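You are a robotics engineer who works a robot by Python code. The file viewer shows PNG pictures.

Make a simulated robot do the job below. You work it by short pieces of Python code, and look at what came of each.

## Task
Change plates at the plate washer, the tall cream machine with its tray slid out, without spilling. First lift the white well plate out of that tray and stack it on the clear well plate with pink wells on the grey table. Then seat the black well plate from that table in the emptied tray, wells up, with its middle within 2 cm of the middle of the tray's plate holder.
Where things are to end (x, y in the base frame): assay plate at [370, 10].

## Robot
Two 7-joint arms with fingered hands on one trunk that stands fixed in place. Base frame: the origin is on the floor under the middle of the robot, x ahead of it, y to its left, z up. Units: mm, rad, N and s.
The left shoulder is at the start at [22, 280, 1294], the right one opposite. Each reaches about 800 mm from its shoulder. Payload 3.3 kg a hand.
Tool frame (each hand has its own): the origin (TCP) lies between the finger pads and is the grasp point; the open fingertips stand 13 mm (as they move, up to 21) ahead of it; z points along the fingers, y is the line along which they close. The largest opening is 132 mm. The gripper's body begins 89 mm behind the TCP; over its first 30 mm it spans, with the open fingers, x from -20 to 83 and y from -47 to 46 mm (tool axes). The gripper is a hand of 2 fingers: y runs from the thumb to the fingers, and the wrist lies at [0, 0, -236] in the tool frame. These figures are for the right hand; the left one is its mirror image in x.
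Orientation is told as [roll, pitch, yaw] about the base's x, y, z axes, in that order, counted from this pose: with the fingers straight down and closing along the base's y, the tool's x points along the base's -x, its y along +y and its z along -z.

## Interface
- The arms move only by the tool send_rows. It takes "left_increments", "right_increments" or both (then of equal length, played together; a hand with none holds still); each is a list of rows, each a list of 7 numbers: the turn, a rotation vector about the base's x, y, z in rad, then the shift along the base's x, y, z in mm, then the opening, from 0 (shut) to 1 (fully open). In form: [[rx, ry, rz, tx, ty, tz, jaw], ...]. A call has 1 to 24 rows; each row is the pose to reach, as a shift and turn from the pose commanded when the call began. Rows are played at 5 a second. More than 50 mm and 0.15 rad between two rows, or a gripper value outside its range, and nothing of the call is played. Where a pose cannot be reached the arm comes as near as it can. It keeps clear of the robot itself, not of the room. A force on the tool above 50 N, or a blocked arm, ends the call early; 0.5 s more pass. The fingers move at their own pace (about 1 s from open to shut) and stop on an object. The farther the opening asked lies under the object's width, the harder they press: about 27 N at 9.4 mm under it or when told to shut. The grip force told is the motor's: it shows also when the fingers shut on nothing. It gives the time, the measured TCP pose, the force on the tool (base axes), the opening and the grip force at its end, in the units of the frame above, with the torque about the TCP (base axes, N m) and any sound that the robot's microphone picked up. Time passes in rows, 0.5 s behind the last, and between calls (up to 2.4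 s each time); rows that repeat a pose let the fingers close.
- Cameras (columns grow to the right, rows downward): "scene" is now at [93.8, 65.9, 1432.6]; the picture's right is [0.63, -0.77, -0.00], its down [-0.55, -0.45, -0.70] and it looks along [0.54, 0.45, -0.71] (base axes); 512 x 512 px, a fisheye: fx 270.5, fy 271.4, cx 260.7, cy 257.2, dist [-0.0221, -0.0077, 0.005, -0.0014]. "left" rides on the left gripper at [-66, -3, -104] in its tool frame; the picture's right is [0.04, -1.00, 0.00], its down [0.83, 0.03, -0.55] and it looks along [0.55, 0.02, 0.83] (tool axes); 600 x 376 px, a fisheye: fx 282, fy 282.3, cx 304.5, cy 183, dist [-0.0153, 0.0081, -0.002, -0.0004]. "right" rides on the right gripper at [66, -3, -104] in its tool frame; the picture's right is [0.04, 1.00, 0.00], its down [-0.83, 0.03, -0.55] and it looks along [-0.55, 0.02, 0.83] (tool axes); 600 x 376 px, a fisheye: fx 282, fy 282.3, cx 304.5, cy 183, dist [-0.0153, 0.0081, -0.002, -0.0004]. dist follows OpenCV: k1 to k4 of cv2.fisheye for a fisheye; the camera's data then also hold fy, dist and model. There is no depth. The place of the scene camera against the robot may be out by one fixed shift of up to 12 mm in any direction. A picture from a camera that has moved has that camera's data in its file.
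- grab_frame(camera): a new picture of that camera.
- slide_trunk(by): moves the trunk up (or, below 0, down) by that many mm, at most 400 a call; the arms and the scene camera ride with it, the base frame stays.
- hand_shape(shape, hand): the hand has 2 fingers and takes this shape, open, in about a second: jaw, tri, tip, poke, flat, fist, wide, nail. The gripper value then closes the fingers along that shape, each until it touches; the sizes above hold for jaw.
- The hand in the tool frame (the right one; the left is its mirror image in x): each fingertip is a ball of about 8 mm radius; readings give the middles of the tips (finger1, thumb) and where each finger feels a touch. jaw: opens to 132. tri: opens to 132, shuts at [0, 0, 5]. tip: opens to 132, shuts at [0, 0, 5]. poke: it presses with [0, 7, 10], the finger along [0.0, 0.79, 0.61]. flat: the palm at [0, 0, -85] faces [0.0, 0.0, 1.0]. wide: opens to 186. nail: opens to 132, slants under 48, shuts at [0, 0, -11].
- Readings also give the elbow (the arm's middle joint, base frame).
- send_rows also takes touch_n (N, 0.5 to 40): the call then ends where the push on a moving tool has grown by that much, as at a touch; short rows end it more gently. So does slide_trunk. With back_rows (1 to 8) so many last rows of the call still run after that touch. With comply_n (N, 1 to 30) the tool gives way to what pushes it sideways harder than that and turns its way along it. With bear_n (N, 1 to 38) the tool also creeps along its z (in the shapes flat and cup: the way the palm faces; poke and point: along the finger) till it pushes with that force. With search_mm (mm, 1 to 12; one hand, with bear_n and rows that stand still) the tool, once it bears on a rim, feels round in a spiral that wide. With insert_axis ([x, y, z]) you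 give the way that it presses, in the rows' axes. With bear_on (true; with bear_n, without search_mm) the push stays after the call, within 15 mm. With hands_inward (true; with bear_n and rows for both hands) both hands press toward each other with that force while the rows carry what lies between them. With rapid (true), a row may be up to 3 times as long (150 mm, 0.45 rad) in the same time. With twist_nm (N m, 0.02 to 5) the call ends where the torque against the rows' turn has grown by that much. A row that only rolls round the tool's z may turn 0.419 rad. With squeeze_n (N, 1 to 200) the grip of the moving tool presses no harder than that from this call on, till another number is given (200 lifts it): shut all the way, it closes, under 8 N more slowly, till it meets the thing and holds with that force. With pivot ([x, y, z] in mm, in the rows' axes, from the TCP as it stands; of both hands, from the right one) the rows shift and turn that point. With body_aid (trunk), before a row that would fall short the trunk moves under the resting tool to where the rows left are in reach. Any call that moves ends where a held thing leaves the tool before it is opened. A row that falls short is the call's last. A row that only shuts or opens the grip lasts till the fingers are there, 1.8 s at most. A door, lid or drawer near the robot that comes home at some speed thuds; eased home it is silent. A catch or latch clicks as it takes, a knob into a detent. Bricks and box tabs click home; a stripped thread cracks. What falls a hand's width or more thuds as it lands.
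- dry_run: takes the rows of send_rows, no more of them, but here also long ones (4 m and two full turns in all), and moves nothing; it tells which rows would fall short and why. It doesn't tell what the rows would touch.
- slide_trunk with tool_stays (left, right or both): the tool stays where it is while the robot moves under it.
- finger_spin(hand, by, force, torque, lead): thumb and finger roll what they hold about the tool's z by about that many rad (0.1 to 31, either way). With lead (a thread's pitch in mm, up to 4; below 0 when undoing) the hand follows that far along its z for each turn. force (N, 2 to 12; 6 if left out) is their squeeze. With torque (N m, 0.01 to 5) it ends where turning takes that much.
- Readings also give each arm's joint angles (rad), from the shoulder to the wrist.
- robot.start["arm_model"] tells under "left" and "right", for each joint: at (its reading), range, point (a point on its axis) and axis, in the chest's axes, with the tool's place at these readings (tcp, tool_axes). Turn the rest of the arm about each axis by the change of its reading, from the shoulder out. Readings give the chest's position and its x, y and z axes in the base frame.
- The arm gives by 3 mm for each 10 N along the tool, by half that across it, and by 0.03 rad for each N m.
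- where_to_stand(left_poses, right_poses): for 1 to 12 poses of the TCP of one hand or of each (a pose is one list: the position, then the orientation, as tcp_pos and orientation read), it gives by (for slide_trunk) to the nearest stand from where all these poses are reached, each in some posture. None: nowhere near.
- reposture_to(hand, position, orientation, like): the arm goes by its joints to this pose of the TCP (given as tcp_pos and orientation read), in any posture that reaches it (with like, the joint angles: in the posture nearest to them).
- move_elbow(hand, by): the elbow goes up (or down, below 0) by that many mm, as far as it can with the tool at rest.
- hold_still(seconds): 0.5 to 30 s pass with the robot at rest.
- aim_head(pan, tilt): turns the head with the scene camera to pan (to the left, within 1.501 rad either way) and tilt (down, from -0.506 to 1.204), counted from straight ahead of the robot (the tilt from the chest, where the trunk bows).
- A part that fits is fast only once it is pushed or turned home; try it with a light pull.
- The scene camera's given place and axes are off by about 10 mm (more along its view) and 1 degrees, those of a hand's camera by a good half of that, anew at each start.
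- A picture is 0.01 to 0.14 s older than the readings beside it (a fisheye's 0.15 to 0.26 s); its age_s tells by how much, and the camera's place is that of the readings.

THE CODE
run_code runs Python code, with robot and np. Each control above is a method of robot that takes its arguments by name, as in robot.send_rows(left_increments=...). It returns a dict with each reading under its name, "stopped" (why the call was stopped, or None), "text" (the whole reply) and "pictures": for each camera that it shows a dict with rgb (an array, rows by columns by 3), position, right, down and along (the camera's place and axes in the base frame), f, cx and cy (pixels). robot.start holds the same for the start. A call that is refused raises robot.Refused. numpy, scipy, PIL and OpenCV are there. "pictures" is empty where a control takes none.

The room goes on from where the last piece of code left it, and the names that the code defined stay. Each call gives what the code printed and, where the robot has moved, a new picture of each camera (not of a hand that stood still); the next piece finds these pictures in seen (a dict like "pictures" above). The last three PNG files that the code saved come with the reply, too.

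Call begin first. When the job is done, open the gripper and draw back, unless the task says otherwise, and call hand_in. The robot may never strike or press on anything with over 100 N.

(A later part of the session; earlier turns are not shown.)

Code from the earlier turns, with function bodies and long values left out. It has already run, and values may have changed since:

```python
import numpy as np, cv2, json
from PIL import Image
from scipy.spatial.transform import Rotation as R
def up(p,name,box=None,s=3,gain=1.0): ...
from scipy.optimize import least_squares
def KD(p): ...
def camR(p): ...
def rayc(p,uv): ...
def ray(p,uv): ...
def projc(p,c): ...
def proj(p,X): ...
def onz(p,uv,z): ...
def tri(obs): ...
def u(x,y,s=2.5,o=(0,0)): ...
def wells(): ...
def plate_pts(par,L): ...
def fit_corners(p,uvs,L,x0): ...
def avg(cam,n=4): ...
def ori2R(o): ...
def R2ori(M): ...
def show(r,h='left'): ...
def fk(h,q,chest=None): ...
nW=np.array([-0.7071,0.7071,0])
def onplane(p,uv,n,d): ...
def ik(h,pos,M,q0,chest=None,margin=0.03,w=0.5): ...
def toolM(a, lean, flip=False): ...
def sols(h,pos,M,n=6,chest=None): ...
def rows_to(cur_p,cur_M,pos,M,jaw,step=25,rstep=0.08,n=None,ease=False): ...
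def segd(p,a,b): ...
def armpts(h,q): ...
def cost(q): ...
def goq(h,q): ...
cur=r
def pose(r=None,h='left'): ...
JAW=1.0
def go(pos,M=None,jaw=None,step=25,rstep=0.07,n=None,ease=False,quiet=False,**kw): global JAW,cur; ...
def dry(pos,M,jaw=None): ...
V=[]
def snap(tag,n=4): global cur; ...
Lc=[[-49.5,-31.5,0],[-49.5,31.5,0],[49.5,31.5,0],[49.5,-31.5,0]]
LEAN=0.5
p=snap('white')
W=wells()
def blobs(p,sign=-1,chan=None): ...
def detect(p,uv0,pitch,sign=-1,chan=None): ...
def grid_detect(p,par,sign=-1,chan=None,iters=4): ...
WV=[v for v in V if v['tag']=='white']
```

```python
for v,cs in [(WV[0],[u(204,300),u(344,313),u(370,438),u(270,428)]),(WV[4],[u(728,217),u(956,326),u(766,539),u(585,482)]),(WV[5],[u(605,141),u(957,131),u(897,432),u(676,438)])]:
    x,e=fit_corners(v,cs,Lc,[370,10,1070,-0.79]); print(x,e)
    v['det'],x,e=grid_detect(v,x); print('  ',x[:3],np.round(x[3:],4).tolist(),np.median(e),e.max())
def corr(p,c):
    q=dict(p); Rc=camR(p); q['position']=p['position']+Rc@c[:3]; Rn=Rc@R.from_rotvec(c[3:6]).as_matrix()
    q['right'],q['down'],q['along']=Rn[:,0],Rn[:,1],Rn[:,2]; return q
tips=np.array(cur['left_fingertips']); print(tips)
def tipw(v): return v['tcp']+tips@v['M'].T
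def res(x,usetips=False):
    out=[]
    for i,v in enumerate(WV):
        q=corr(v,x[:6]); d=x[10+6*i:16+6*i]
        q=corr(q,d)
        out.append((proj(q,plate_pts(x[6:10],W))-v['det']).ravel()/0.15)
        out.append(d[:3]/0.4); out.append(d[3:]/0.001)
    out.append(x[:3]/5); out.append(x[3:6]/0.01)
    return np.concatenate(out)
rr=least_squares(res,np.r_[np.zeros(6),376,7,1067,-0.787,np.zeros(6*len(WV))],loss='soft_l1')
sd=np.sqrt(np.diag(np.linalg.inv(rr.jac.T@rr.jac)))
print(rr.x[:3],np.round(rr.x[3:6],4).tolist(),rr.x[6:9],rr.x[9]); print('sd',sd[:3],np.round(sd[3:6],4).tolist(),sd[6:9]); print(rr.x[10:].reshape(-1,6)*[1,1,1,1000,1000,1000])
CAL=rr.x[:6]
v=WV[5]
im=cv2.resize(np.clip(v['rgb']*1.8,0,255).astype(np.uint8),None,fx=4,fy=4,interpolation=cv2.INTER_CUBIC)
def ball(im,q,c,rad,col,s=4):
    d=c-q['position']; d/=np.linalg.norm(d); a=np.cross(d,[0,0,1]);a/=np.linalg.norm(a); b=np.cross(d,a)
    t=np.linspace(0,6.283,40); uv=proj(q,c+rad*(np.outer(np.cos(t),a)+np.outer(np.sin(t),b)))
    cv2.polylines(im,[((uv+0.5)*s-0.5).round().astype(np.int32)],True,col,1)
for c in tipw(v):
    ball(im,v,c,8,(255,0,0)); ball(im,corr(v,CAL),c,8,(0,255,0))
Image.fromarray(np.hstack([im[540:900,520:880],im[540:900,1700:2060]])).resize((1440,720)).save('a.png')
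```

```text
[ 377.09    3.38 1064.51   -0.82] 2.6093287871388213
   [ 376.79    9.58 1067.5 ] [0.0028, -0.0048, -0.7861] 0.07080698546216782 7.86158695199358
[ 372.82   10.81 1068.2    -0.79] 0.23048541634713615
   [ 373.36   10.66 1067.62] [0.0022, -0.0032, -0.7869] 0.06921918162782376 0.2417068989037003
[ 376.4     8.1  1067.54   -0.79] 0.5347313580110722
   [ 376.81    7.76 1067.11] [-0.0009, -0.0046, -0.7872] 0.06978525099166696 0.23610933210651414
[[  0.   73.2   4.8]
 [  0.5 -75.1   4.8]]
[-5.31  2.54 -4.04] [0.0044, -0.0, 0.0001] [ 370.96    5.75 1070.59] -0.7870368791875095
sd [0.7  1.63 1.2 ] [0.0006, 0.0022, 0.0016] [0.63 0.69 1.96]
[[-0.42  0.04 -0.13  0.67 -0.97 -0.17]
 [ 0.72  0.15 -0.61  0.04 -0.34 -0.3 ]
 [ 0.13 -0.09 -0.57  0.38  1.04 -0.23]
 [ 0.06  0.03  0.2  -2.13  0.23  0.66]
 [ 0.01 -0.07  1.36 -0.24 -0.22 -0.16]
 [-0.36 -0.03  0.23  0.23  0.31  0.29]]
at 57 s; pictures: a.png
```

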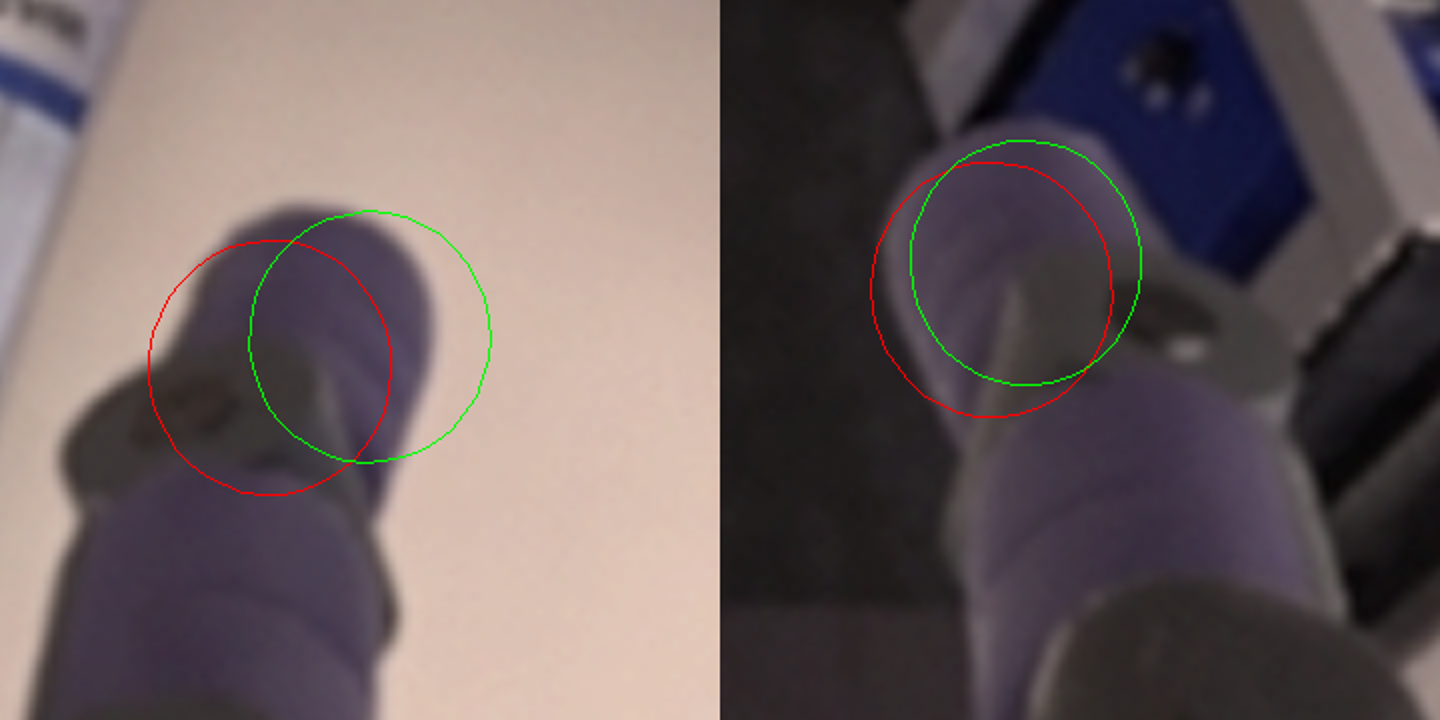

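```python
CV=[v for v in V if v['tag']=='clear']
pink=lambda im: im[...,0]-im[...,1]
for v,x0 in zip(CV[1:],[[524.36,622.69,870.22,0.24],[520.79,622.12,869.48,0.25],[527.12,621.29,868.27,0.24],[524.36,622.69,870.22,0.24]]):
    v['det'],x,e=grid_detect(v,x0,1,pink); print('  ',x[:3],np.round(x[3:],4).tolist(),np.median(e),e.max())
TIPUV=np.array([[168.3,176.1],[460.8,165.6]])
ALL=WV+CV[1:]
def res(x):
    out=[]
    for i,v in enumerate(ALL):
        q=corr(v,x[:6]); d=x[14+6*i:20+6*i]
        q=corr(q,d); w=v['tag']=='white'
        out.append((proj(q,plate_pts(x[6:10] if w else x[10:14],W))-v['det']).ravel()/(0.15 if w else 0.6))
        out.append(d[:3]/(0.5 if w else 0.8)); out.append(d[3:]/0.001)
    out.append(x[:3]/5); out.append(x[3:6]/0.01)
    out.append((proj(corr(WV[5],x[:6]),tipw(WV[5]))-TIPUV).ravel()/0.7)
    return np.concatenate(out)
rr=least_squares(res,np.r_[CAL,371,6,1070,-0.787,520,620,872,0.245,np.zeros(6*len(ALL))],loss='soft_l1',f_scale=2)
sd=np.sqrt(np.diag(np.linalg.inv(rr.jac.T@rr.jac)))
print(rr.x[:3],np.round(rr.x[3:6],4).tolist(),rr.x[6:9],rr.x[9],rr.x[10:13],rr.x[13]); print('sd',sd[:3],np.round(sd[3:6],4).tolist(),sd[6:9]); print(rr.x[14:].reshape(-1,6)*[1,1,1,1000,1000,1000]); print(rr.fun[-4:]*0.7)
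CAL=rr.x[:6]; WP=rr.x[6:10]; CP=rr.x[10:14]
def box(im,q,par,L,Wd,z0,z1,col,s,o=(0,0)):
    for z in {z0,z1}:
        t=np.linspace(0,1,12)[:,None]; c=np.array([[-L/2,-Wd/2,z],[L/2,-Wd/2,z],[L/2,Wd/2,z],[-L/2,Wd/2,z]])
        pts=np.vstack([c[i]+(c[(i+1)%4]-c[i])*t for i in range(4)])
        uv=proj(q,plate_pts(par,pts)); cv2.polylines(im,[((uv-o+0.5)*s-0.5).round().astype(np.int32)],True,col,1)
def crop(v,b,s,g=1.5): return cv2.resize(np.clip(v['rgb'][b[1]:b[3],b[0]:b[2]]*g,0,255).astype(np.uint8),None,fx=s,fy=s,interpolation=cv2.INTER_CUBIC)
for nm,i,b in [('a.png',5,(190,0,430,200)),('b.png',4,(200,20,430,240)),('c.png',0,(60,80,190,190))]:
    v=WV[i]; s=6 if i else 10; im=crop(v,b,s,1.6); q=corr(corr(v,CAL),rr.x[14+6*i:20+6*i])
    box(im,q,WP,127.76,85.48,0,0,(255,0,0),s,b[:2]); box(im,q,WP,127.76,85.48,-14.35,-14.35,(0,255,0),s,b[:2]); Image.fromarray(im).save(nm)
```

```text
[524.31 622.65 868.39] [-0.0024, 0.013, 0.2394] 0.09522700720480781 0.3561916060475083
   [521.05 622.43 868.27] [0.0091, 0.012, 0.2476] 0.11465528721034036 0.993250951238478
   [527.12 621.33 867.33] [-0.001, 0.0075, 0.2379] 0.05689860942983781 0.25421524300694515
   [524.72 622.34 869.  ] [-0.0071, -0.1185, 0.2247] 1.540864001705121 8.575804836534678
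[-3.5   2.88 -2.84] [0.0044, 0.0008, -0.0003] [ 373.02    6.22 1070.18] -0.7862499531061511 [523.68 619.01 870.52] 0.23887405979343326
sd [0.52 0.3  0.66] [0.0005, 0.0019, 0.0014] [0.63 0.41 0.55]
[[-1.01 -0.04  0.16  0.64 -1.07 -0.27]
 [ 0.61 -0.08 -0.69  0.07 -0.46 -0.33]
 [ 0.06 -0.   -0.74  0.3   0.83 -0.39]
 [ 0.21 -0.55 -0.68 -1.86  0.21  0.67]
 [-0.84  0.48  1.8  -0.42 -0.52 -0.35]
 [-0.44 -0.21  0.15  0.18  0.22  0.26]
 [-0.21 -0.93 -0.84 -0.91 -0.07  0.15]
 [-0.53 -0.59  0.13 -0.03 -1.95  0.47]
 [-0.2  -0.89 -1.29 -0.17 -0.02  0.44]
 [ 0.21 10.53  7.67 54.68  1.88 -1.11]]
[ 3.17 -0.18  0.13  1.  ]
at 57 s; pictures: a.png, b.png, c.png
```

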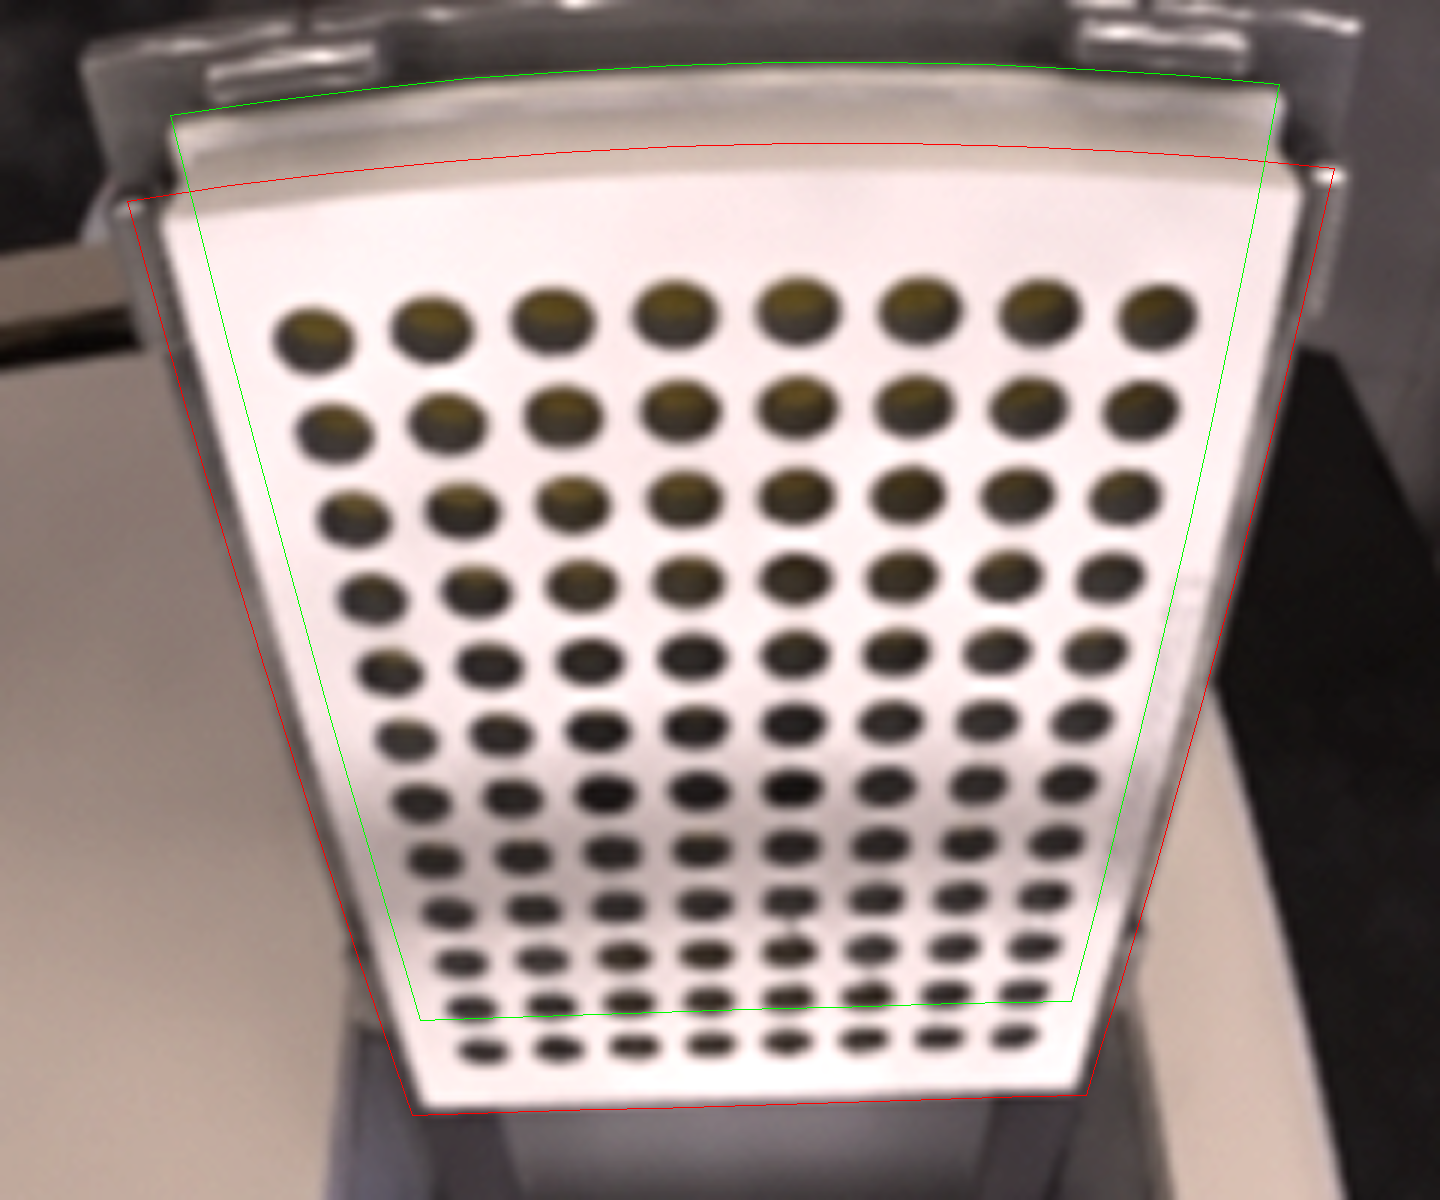

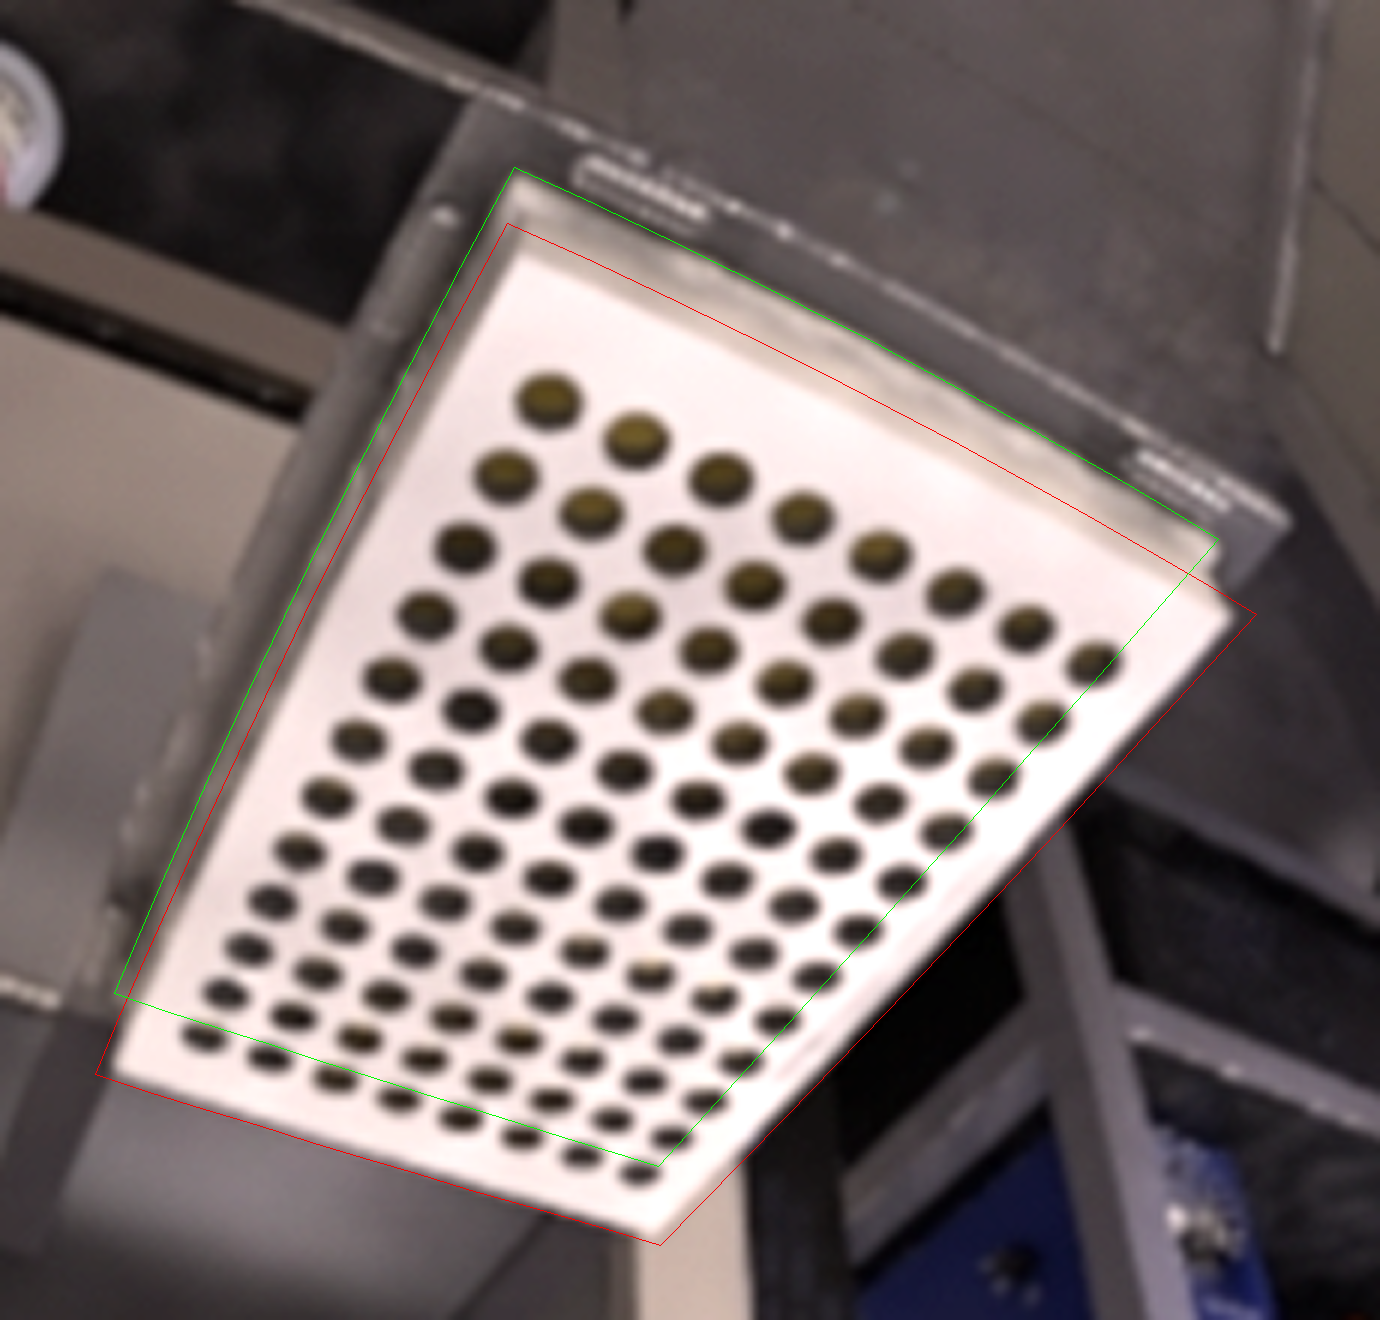

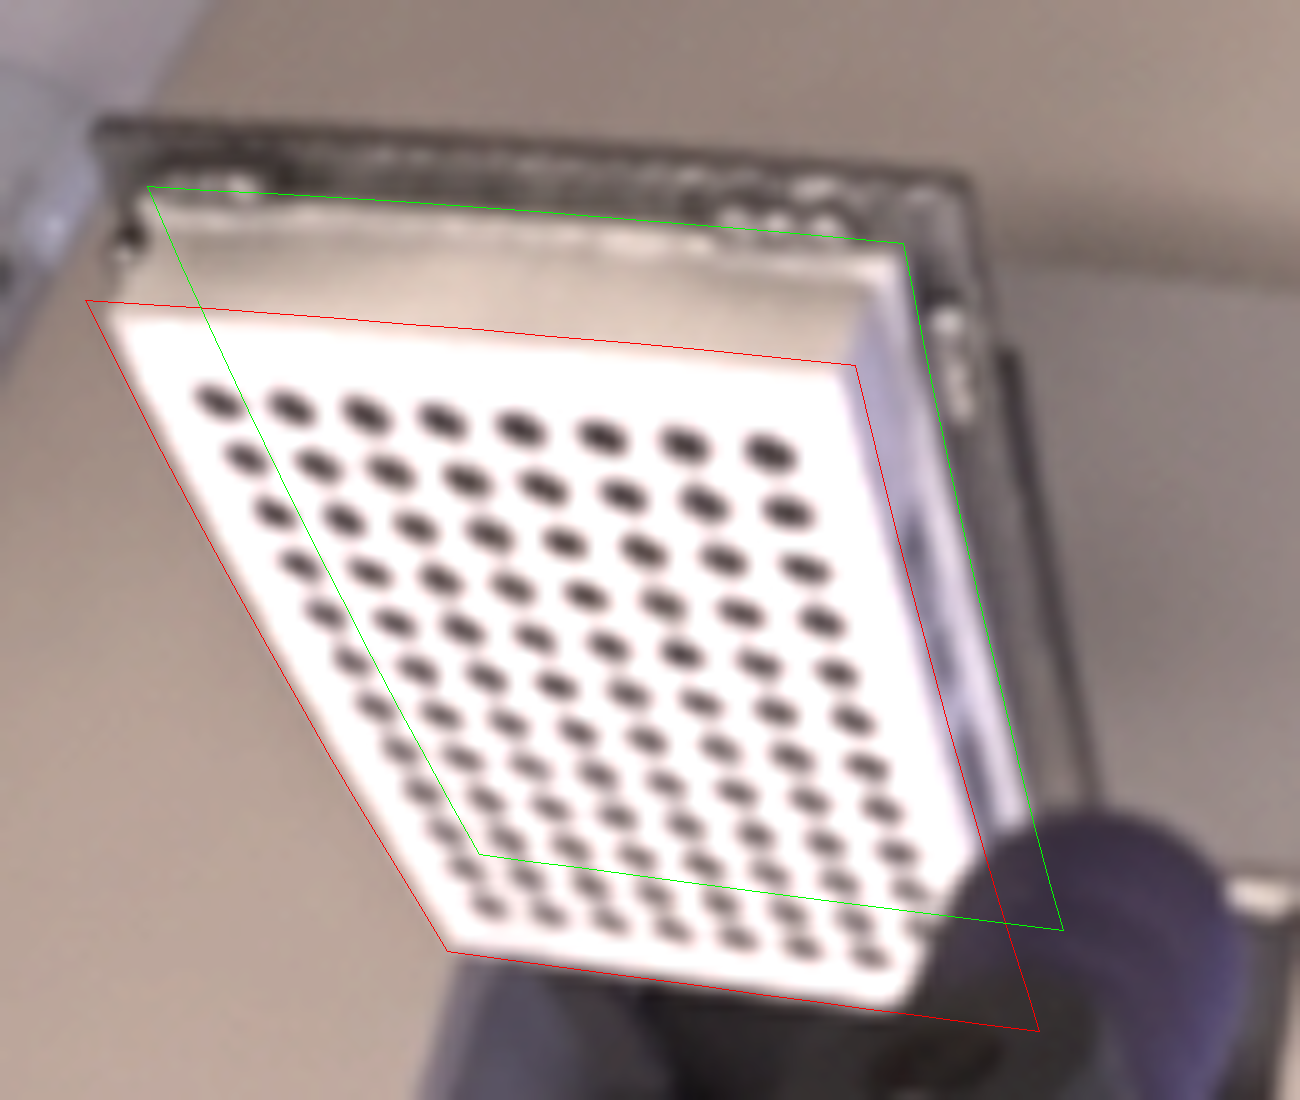

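```python
ALL=WV+CV[1:4]
rr=least_squares(res,np.r_[CAL,WP,CP,np.zeros(6*len(ALL))],loss='soft_l1',f_scale=2)
print(rr.x[:3],np.round(rr.x[3:6],4).tolist(),rr.x[6:9],rr.x[9],rr.x[10:13],rr.x[13]); print(rr.x[14:].reshape(-1,6)*[1,1,1,1000,1000,1000]); print(rr.fun[-4:]*0.7)
CAL=rr.x[:6]; WP=rr.x[6:10]; CP=rr.x[10:14]
def jawto(j,n=3,**kw):
    global cur,JAW
    js=np.linspace(JAW,j,n+1)[1:]; JAW=j
    cur=robot.send_rows(left_increments=[[0,0,0,0,0,0,float(x)] for x in js]+[[0,0,0,0,0,0,j]]*2,**kw); return cur
for j in (0.85,0.76,0.62,0.55,0.78):
    jawto(j); print(j,cur['left_opening'],cur['left_fingertips'])
    if j==0.62: pj=snap('fing'); up(pj,'a.png',s=2.5,gain=1.5)
show(cur)
```

```text
[-3.64  2.85 -3.24] [0.0037, 0.0005, -0.0002] [ 372.67    6.33 1070.42] -0.7865017481952025 [524.4  619.06 871.08] 0.24058325174389367
[[-0.92 -0.01  0.19  1.07 -0.95 -0.24]
 [ 0.63 -0.02 -0.66  0.58 -0.41 -0.3 ]
 [ 0.07 -0.06 -0.72  0.8   0.88 -0.3 ]
 [ 0.1  -0.49 -0.58 -1.31  0.22  0.71]
 [-0.65  0.4   1.79  0.06 -0.44 -0.22]
 [-0.44 -0.15  0.17  0.74  0.26  0.32]
 [-0.18 -0.23 -0.27 -1.16  0.33 -0.27]
 [-0.9  -0.01  0.51 -0.28 -1.48  0.02]
 [ 0.24 -0.19 -0.82 -0.33  0.52 -0.02]]
[ 3.83 -0.27  0.05  0.93]
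0.85 108.1 [[0.8, 63.1, 6.0], [-0.5, -64.6, 4.7]]
0.76 100.5 [[0.0, 58.7, 4.2], [-0.2, -59.0, 5.6]]
0.62 82.4 [[-0.2, 49.1, 4.3], [-0.1, -50.0, 5.2]]
0.55 71.9 [[-0.2, 45.0, 4.5], [-0.1, -44.6, 5.7]]
0.78 101.5 [[-0.3, 58.2, 5.2], [-0.4, -60.2, 4.9]]
t 66.4 stop None left [ 365.4   14.5 1110.5] [0.005, 0.45, 2.358] F [0.8, 0.2, -0.1] T [-0.01, 0.0, 0.01] open 101.5 grip 0.2 
   q [2.155, 0.166, -1.824, 2.056, -0.969, 0.019, 1.166] elbow [270.4, 301.1, 1445.9] chest [7.6, -0.8, 1292.4]
at 66 s; pictures: scene, left, a.png
```

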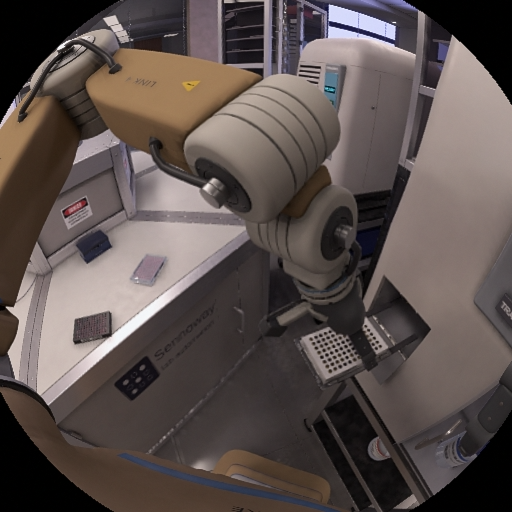

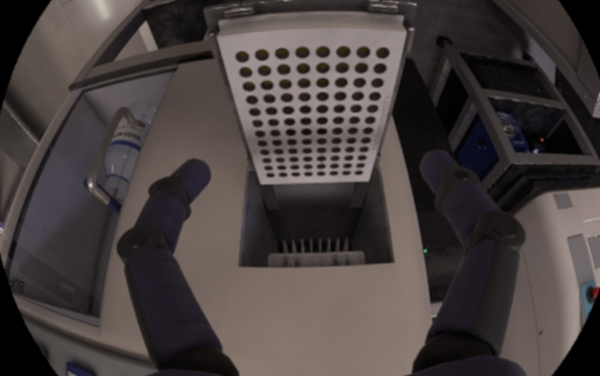

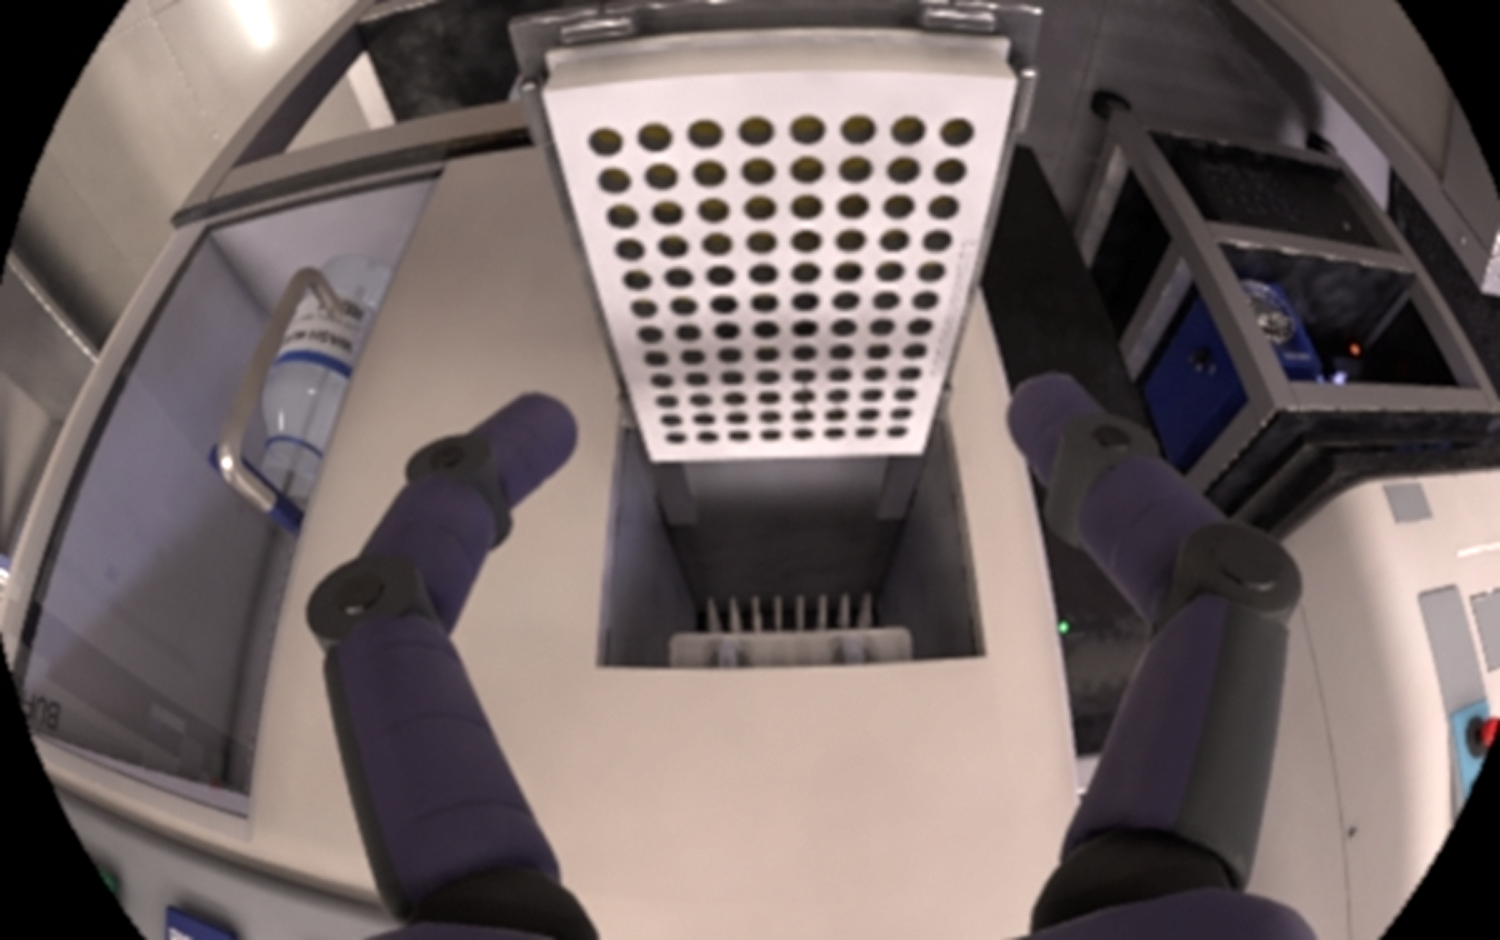

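```python
TM=np.array([0,-0.5,5.0])
def tcp_for(mid,M): return np.array(mid,float)-M@TM
def settle(pos,M,tol=0.4,rtol=0.004,tries=3,**kw):
    for i in range(tries):
        p,Mc=pose()
        if np.linalg.norm(p-pos)<tol and np.linalg.norm(R.from_matrix(M@Mc.T).as_rotvec())<rtol: break
        go2(pos,M,n=2,**kw)
def go2(pos,M=None,n=None,step=25,rstep=0.07,hold=1,ease=False,**kw):
    global cur
    p,Mc=pose()
    if M is None: M=Mc
    rows=rows_to(p,Mc,pos,M,JAW,step,rstep,n,ease); rows+= [rows[-1]]*hold
    cur=robot.send_rows(left_increments=rows,**kw)
    extra=[l for l in cur['text'].split('\n') if not any(l.startswith(k) for k in ('clock','left_','right_','trunk travel','chest','head pan','left joints allow'))]
    if extra or cur['stopped']: print('   >>',cur['stopped'],extra)
    c=np.array(cur['right_elbow'])@nW+370
    if c<90: print('   !! right elbow clearance',c)
    return cur
MW=toolM(WP[3],LEAN)
GW=tcp_for(WP[:3]+[0,0,-5],MW); print(GW)
go2(GW+[0,0,18],MW,step=8); settle(GW+[0,0,18],MW); show(cur)
p=snap('white2'); det,x,e=grid_detect(corr(p,CAL),WP); print(x[:3],np.round(x[3:],4).tolist(),np.median(e),e.max())
go2(GW+[0,0,4],MW,step=4,touch_n=2.5); show(cur)
p=snap('white2'); det,x,e=grid_detect(corr(p,CAL),WP); print(x[:3],np.round(x[3:],4).tolist(),np.median(e),e.max())
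up(p,'a.png',s=2.5,gain=1.5)
```

```text
[ 370.62    7.68 1069.81]
t 69.9 stop None left [ 371.1    6.  1088.8] [0.006, 0.506, 2.357] F [0.7, 0.1, 0.1] T [-0.01, 0.01, 0.01] open 101.5 grip 0.1 
   q [2.094, 0.152, -1.878, 2.068, -0.918, -0.117, 1.154] elbow [280.8, 296.8, 1430.1] chest [7.6, -0.9, 1293.0]
[ 372.38    6.36 1070.62] [-0.0005, 0.0008, -0.7898] 0.07497691289400202 0.31579655674774193
t 71.6 stop None left [ 371.4    7.9 1074.7] [-0.007, 0.5, 2.35] F [0.0, 0.7, -1.2] T [0.01, 0.0, 0.02] open 101.5 grip 0.1 
   q [2.066, 0.136, -1.895, 2.072, -0.92, -0.157, 1.154] elbow [284.3, 294.1, 1423.6] chest [7.7, -0.8, 1293.0]
[ 372.53    6.79 1070.86] [-0.0002, -0.0021, -0.7871] 0.09109049240618068 0.29102624771481916
at 72 s; pictures: scene, left, a.png
```

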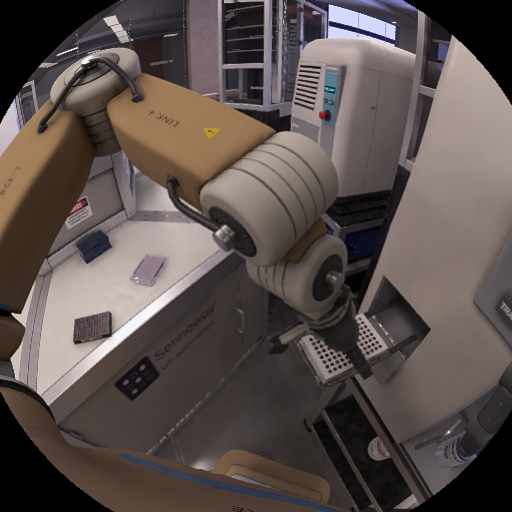

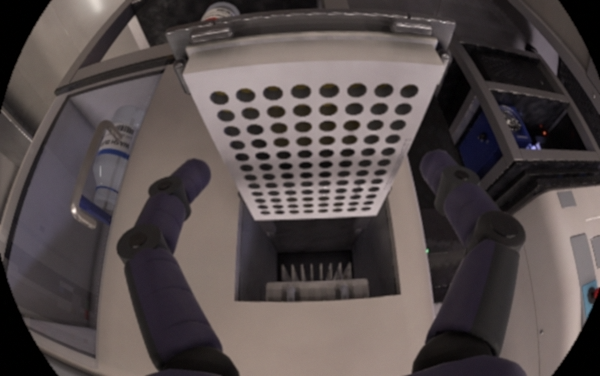

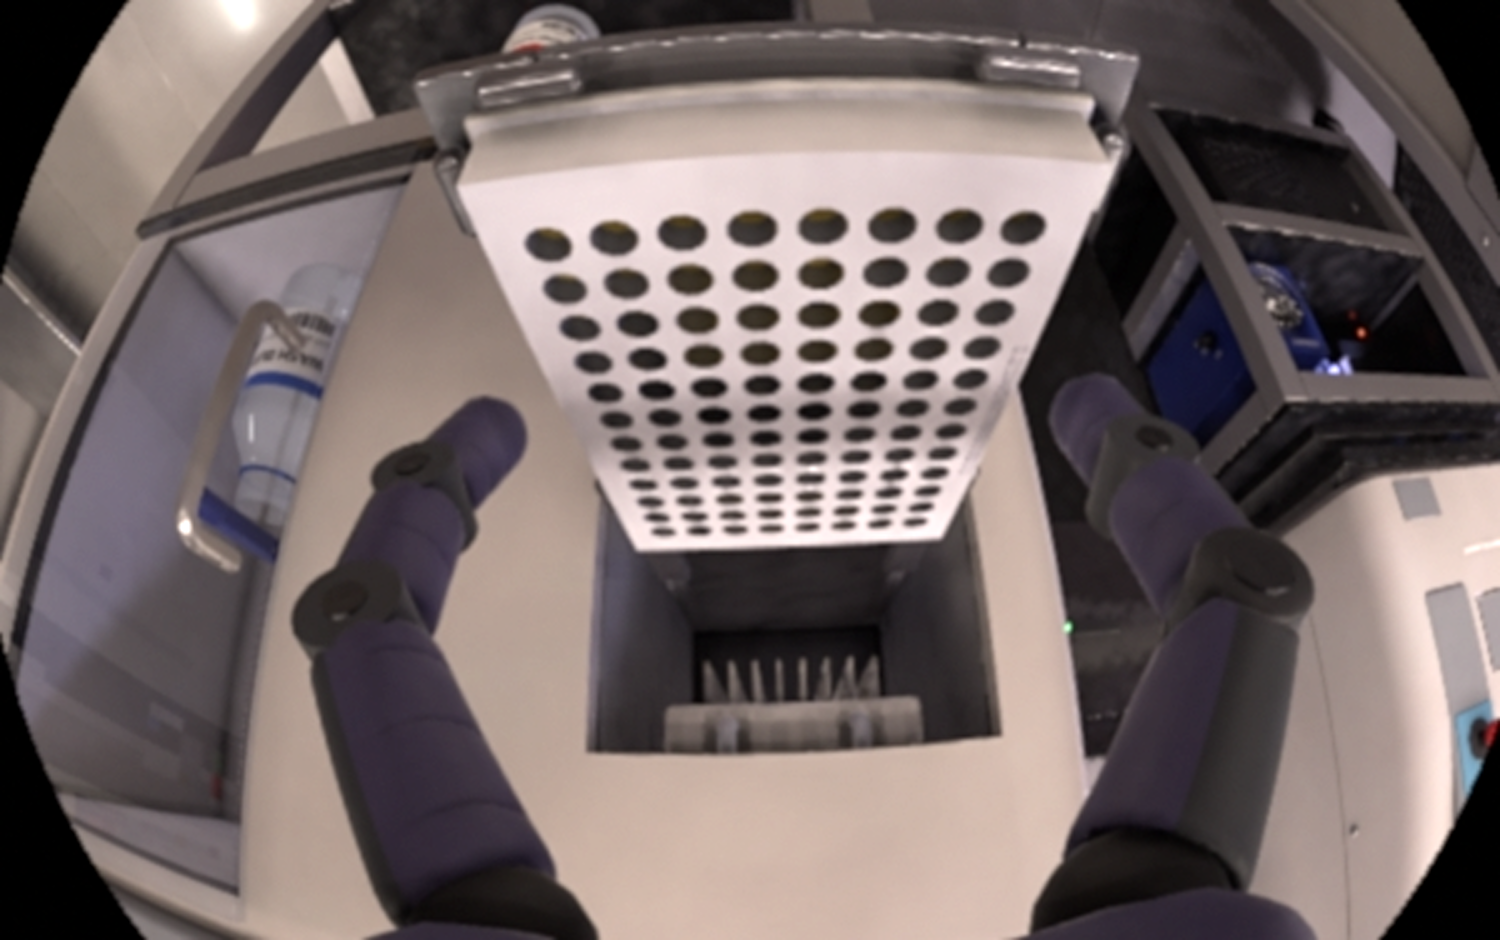

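```python
def rel(dp=(0,0,0),rv=(0,0,0),n=2,hold=1,ease=False,**kw):
    global cur
    ts=np.arange(1,n+1)/n
    if ease: ts=0.5-0.5*np.cos(np.pi*ts)
    rows=[list(np.array(rv,float)*t)+list(np.array(dp,float)*t)+[JAW] for t in ts]; rows+=[rows[-1]]*hold
    cur=robot.send_rows(left_increments=rows,**kw)
    extra=[l for l in cur['text'].split('\n') if not any(l.startswith(k) for k in ('clock','left_','right_','trunk travel','chest','head pan','left joints allow'))]
    if extra or cur['stopped']: print('   >>',cur['stopped'],extra)
    return cur
rel((-0.3,0,-4.7),(0.003,0,0.003),n=3,touch_n=2.5); show(cur)
jawto(0.68,n=3,squeeze_n=14); show(cur); print(cur['left_fingertips'],[ (k,v) for k,v in cur.items() if 'touch' in k or 'feel' in k])
```

```text
t 73.2 stop None left [ 370.5    8.3 1069.9] [-0.007, 0.5, 2.35] F [0.0, 0.6, -0.3] T [-0.03, 0.0, -0.03] open 101.5 grip 0.0 
   q [2.054, 0.131, -1.902, 2.072, -0.916, -0.171, 1.152] elbow [286.2, 291.8, 1422.6] chest [7.7, -0.8, 1293.0]
t 74.5 stop None left [ 370.4    8.1 1070.1] [-0.007, 0.5, 2.35] F [0.3, -0.2, 0.1] T [-0.01, 0.02, -0.02] open 90.0 grip 0.0 
   q [2.054, 0.131, -1.902, 2.072, -0.916, -0.171, 1.152] elbow [286.2, 291.8, 1422.6] chest [7.6, -0.9, 1293.0]
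[[0.4, 51.7, 6.3], [-0.1, -53.7, 5.3]] []
at 75 s; pictures: scene, left
```

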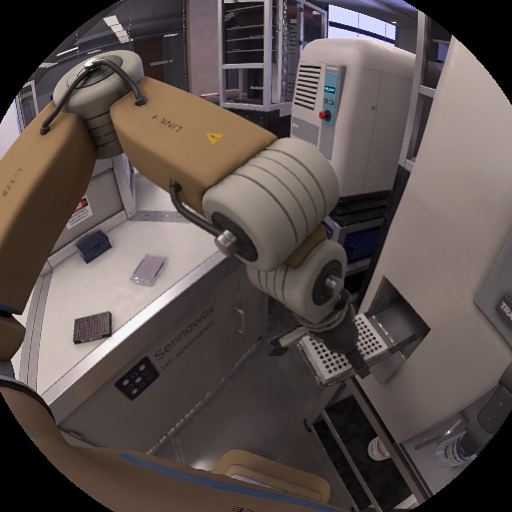

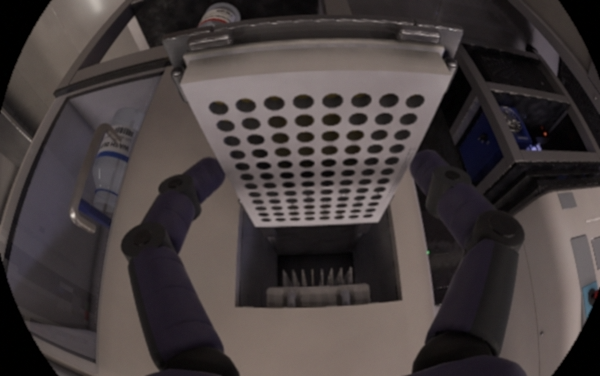

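```python
def gd(p,par,**k):
    det,x,e=grid_detect(corr(p,CAL),par,**k); print('plate',x[:3],np.round(x[3:],4).tolist(),'err',round(float(np.median(e)),2),round(float(e.max()),2)); return x
p=snap('pre'); x0=gd(p,WP)
jawto(0.52,n=5,squeeze_n=14); show(cur); print(cur['text'])
p=snap('grip'); x1=gd(p,WP); up(p,'a.png',s=2.5,gain=1.5)
```

```text
plate [ 373.69    6.64 1071.1 ] [-0.0001, -0.0015, -0.7858] err 0.1 0.26
t 76.8 stop None left [ 370.2    7.  1068.4] [-0.006, 0.498, 2.352] F [-2.5, -2.1, -0.1] T [-0.03, 0.04, -0.01] open 76.4 grip 13.6 
   q [2.053, 0.129, -1.902, 2.07, -0.916, -0.171, 1.152] elbow [286.5, 291.1, 1420.3] chest [7.1, -1.3, 1293.0]
clock: 76.8
left_tcp_pos: [370.2, 7.0, 1068.4]
left_orientation: [-0.006, 0.498, 2.352]
left_ft_force: [-2.5, -2.1, -0.1]
left_mean force: [-1.22, -1.01, -0.06]
left_torque: [-0.03, 0.04, -0.01]
left_opening: 76.4
left_gripper_force: 13.6
left_shape: jaw
left_fingertips: [[0.2, 45.3, 5.3], [-0.8, -46.3, 5.7]]
left_touch: [[-2.6, 44.2, 8.7], [-0.2, -41.0, 5.1]]
left_joint angles: [2.053, 0.129, -1.902, 2.07, -0.916, -0.171, 1.152]
left_elbow: [286.5, 291.1, 1420.3]
right_tcp_pos: [198.8, -103.6, 1303.0]
right_orientation: [0.098, 0.32, 0.647]
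right_ft_force: [0.4, 0.5, 0.3]
right_mean force: [0.07, 0.16, -0.04]
right_torque: [-0.03, -0.04, 0.0]
right_opening: 90.8
right_gripper_force: 0.0
right_shape: jaw
right_fingertips: [[0.3, 54.0, 4.9], [-0.2, -54.3, 4.1]]
right_joint angles: [2.862, -0.021, -2.023, 1.67, -1.239, 1.552, 0.836]
right_elbow: [114.2, -251.0, 1569.9]
left joints allow a turn about the tool's z of: [4.363, -1.92]
trunk travel left (down, up): [-575.0, 186.0]
chest position: [7.1, -1.3, 1293.0]
chest axes: [[1.0, 0.0, -0.0098], [0.0, 1.0, 0.0002], [0.0098, -0.0002, 1.0]]
head pan, tilt: [0.4, 0.702]
plate [ 372.26    5.35 1070.47] [-0.0013, 0.0002, -0.7858] err 0.09 0.6
at 77 s; pictures: scene, left, a.png
```

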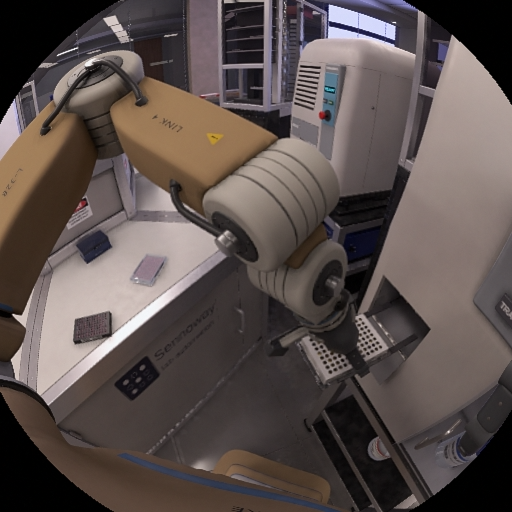

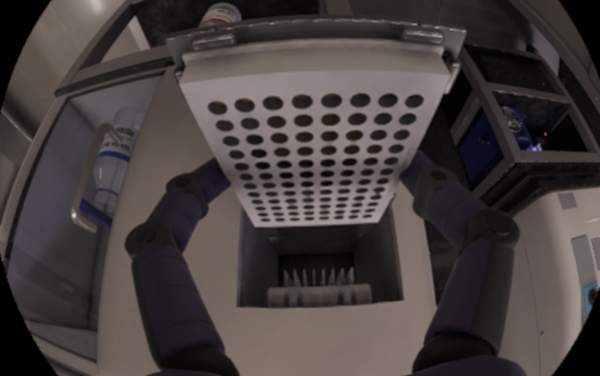

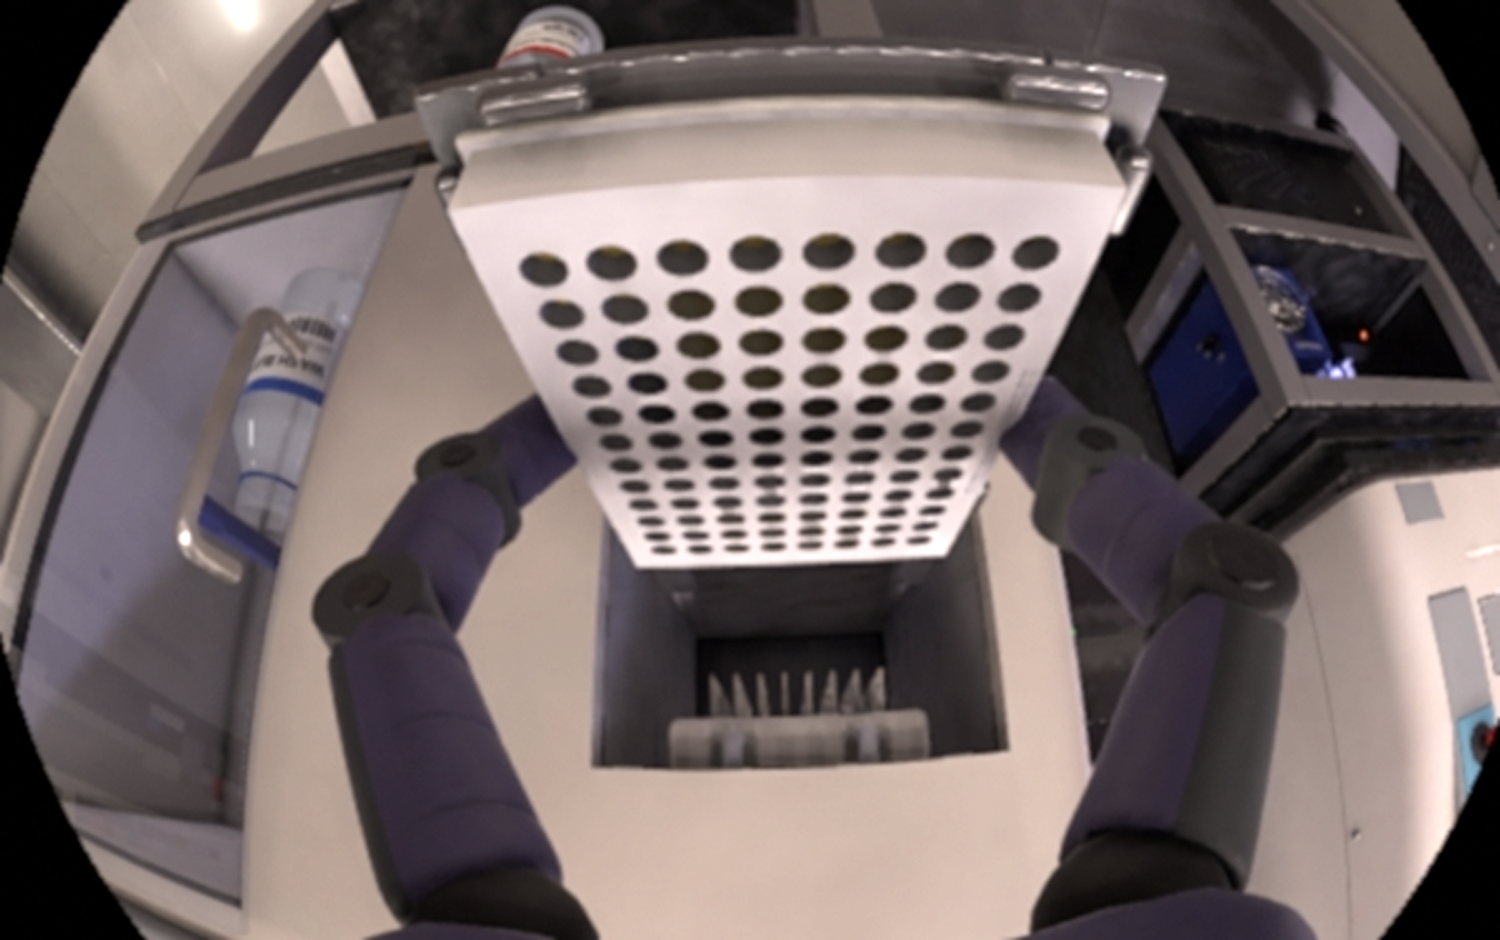

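```python
def inhand(p,x):
    Rp=R.from_euler('xyz',x[3:]).as_matrix(); return p['M'].T@(x[:3]-p['tcp']), p['M'].T@Rp
def pred(p,H):
    Rp=p['M']@H[1]; return np.r_[p['tcp']+p['M']@H[0],np.arctan2(Rp[1,0],Rp[0,0])]
H=inhand(p,x1); print(H[0])
rel((0,0,8),n=6,touch_n=8); show(cur)
p=snap('lift'); x=gd(p,pred(p,H)); H=inhand(p,x); print(H[0]); show(cur); print(cur['left_fingertips'],cur.get('left_touch'))
up(p,'a.png',s=2.5,gain=1.5)
```

```text
[ 3.3  -0.31 -0.56]
t 79.0 stop None left [ 370.8    6.6 1076.5] [-0.007, 0.5, 2.351] F [0.5, -0.5, -0.1] T [-0.01, 0.03, 0.01] open 75.6 grip 13.5 
   q [2.07, 0.136, -1.888, 2.07, -0.925, -0.148, 1.155] elbow [283.9, 290.0, 1424.2] chest [7.7, -0.8, 1293.0]
plate [ 373.89    6.91 1078.81] [-0.0012, 0.0026, -0.7891] err 0.09 0.34
[ 2.7  -2.42 -1.14]
t 79.5 stop None left [ 370.9    6.5 1076.5] [-0.007, 0.5, 2.351] F [-0.3, 0.1, -0.7] T [0.0, 0.0, -0.01] open 75.6 grip 14.2 
   q [2.07, 0.136, -1.888, 2.07, -0.925, -0.148, 1.155] elbow [283.9, 290.0, 1424.2] chest [7.7, -0.9, 1293.0]
[[0.3, 45.5, 5.3], [0.1, -46.7, 4.5]] [[0.0, 39.9, 4.4], [-0.3, -40.7, 4.6]]
at 79 s; pictures: scene, left, a.png
```

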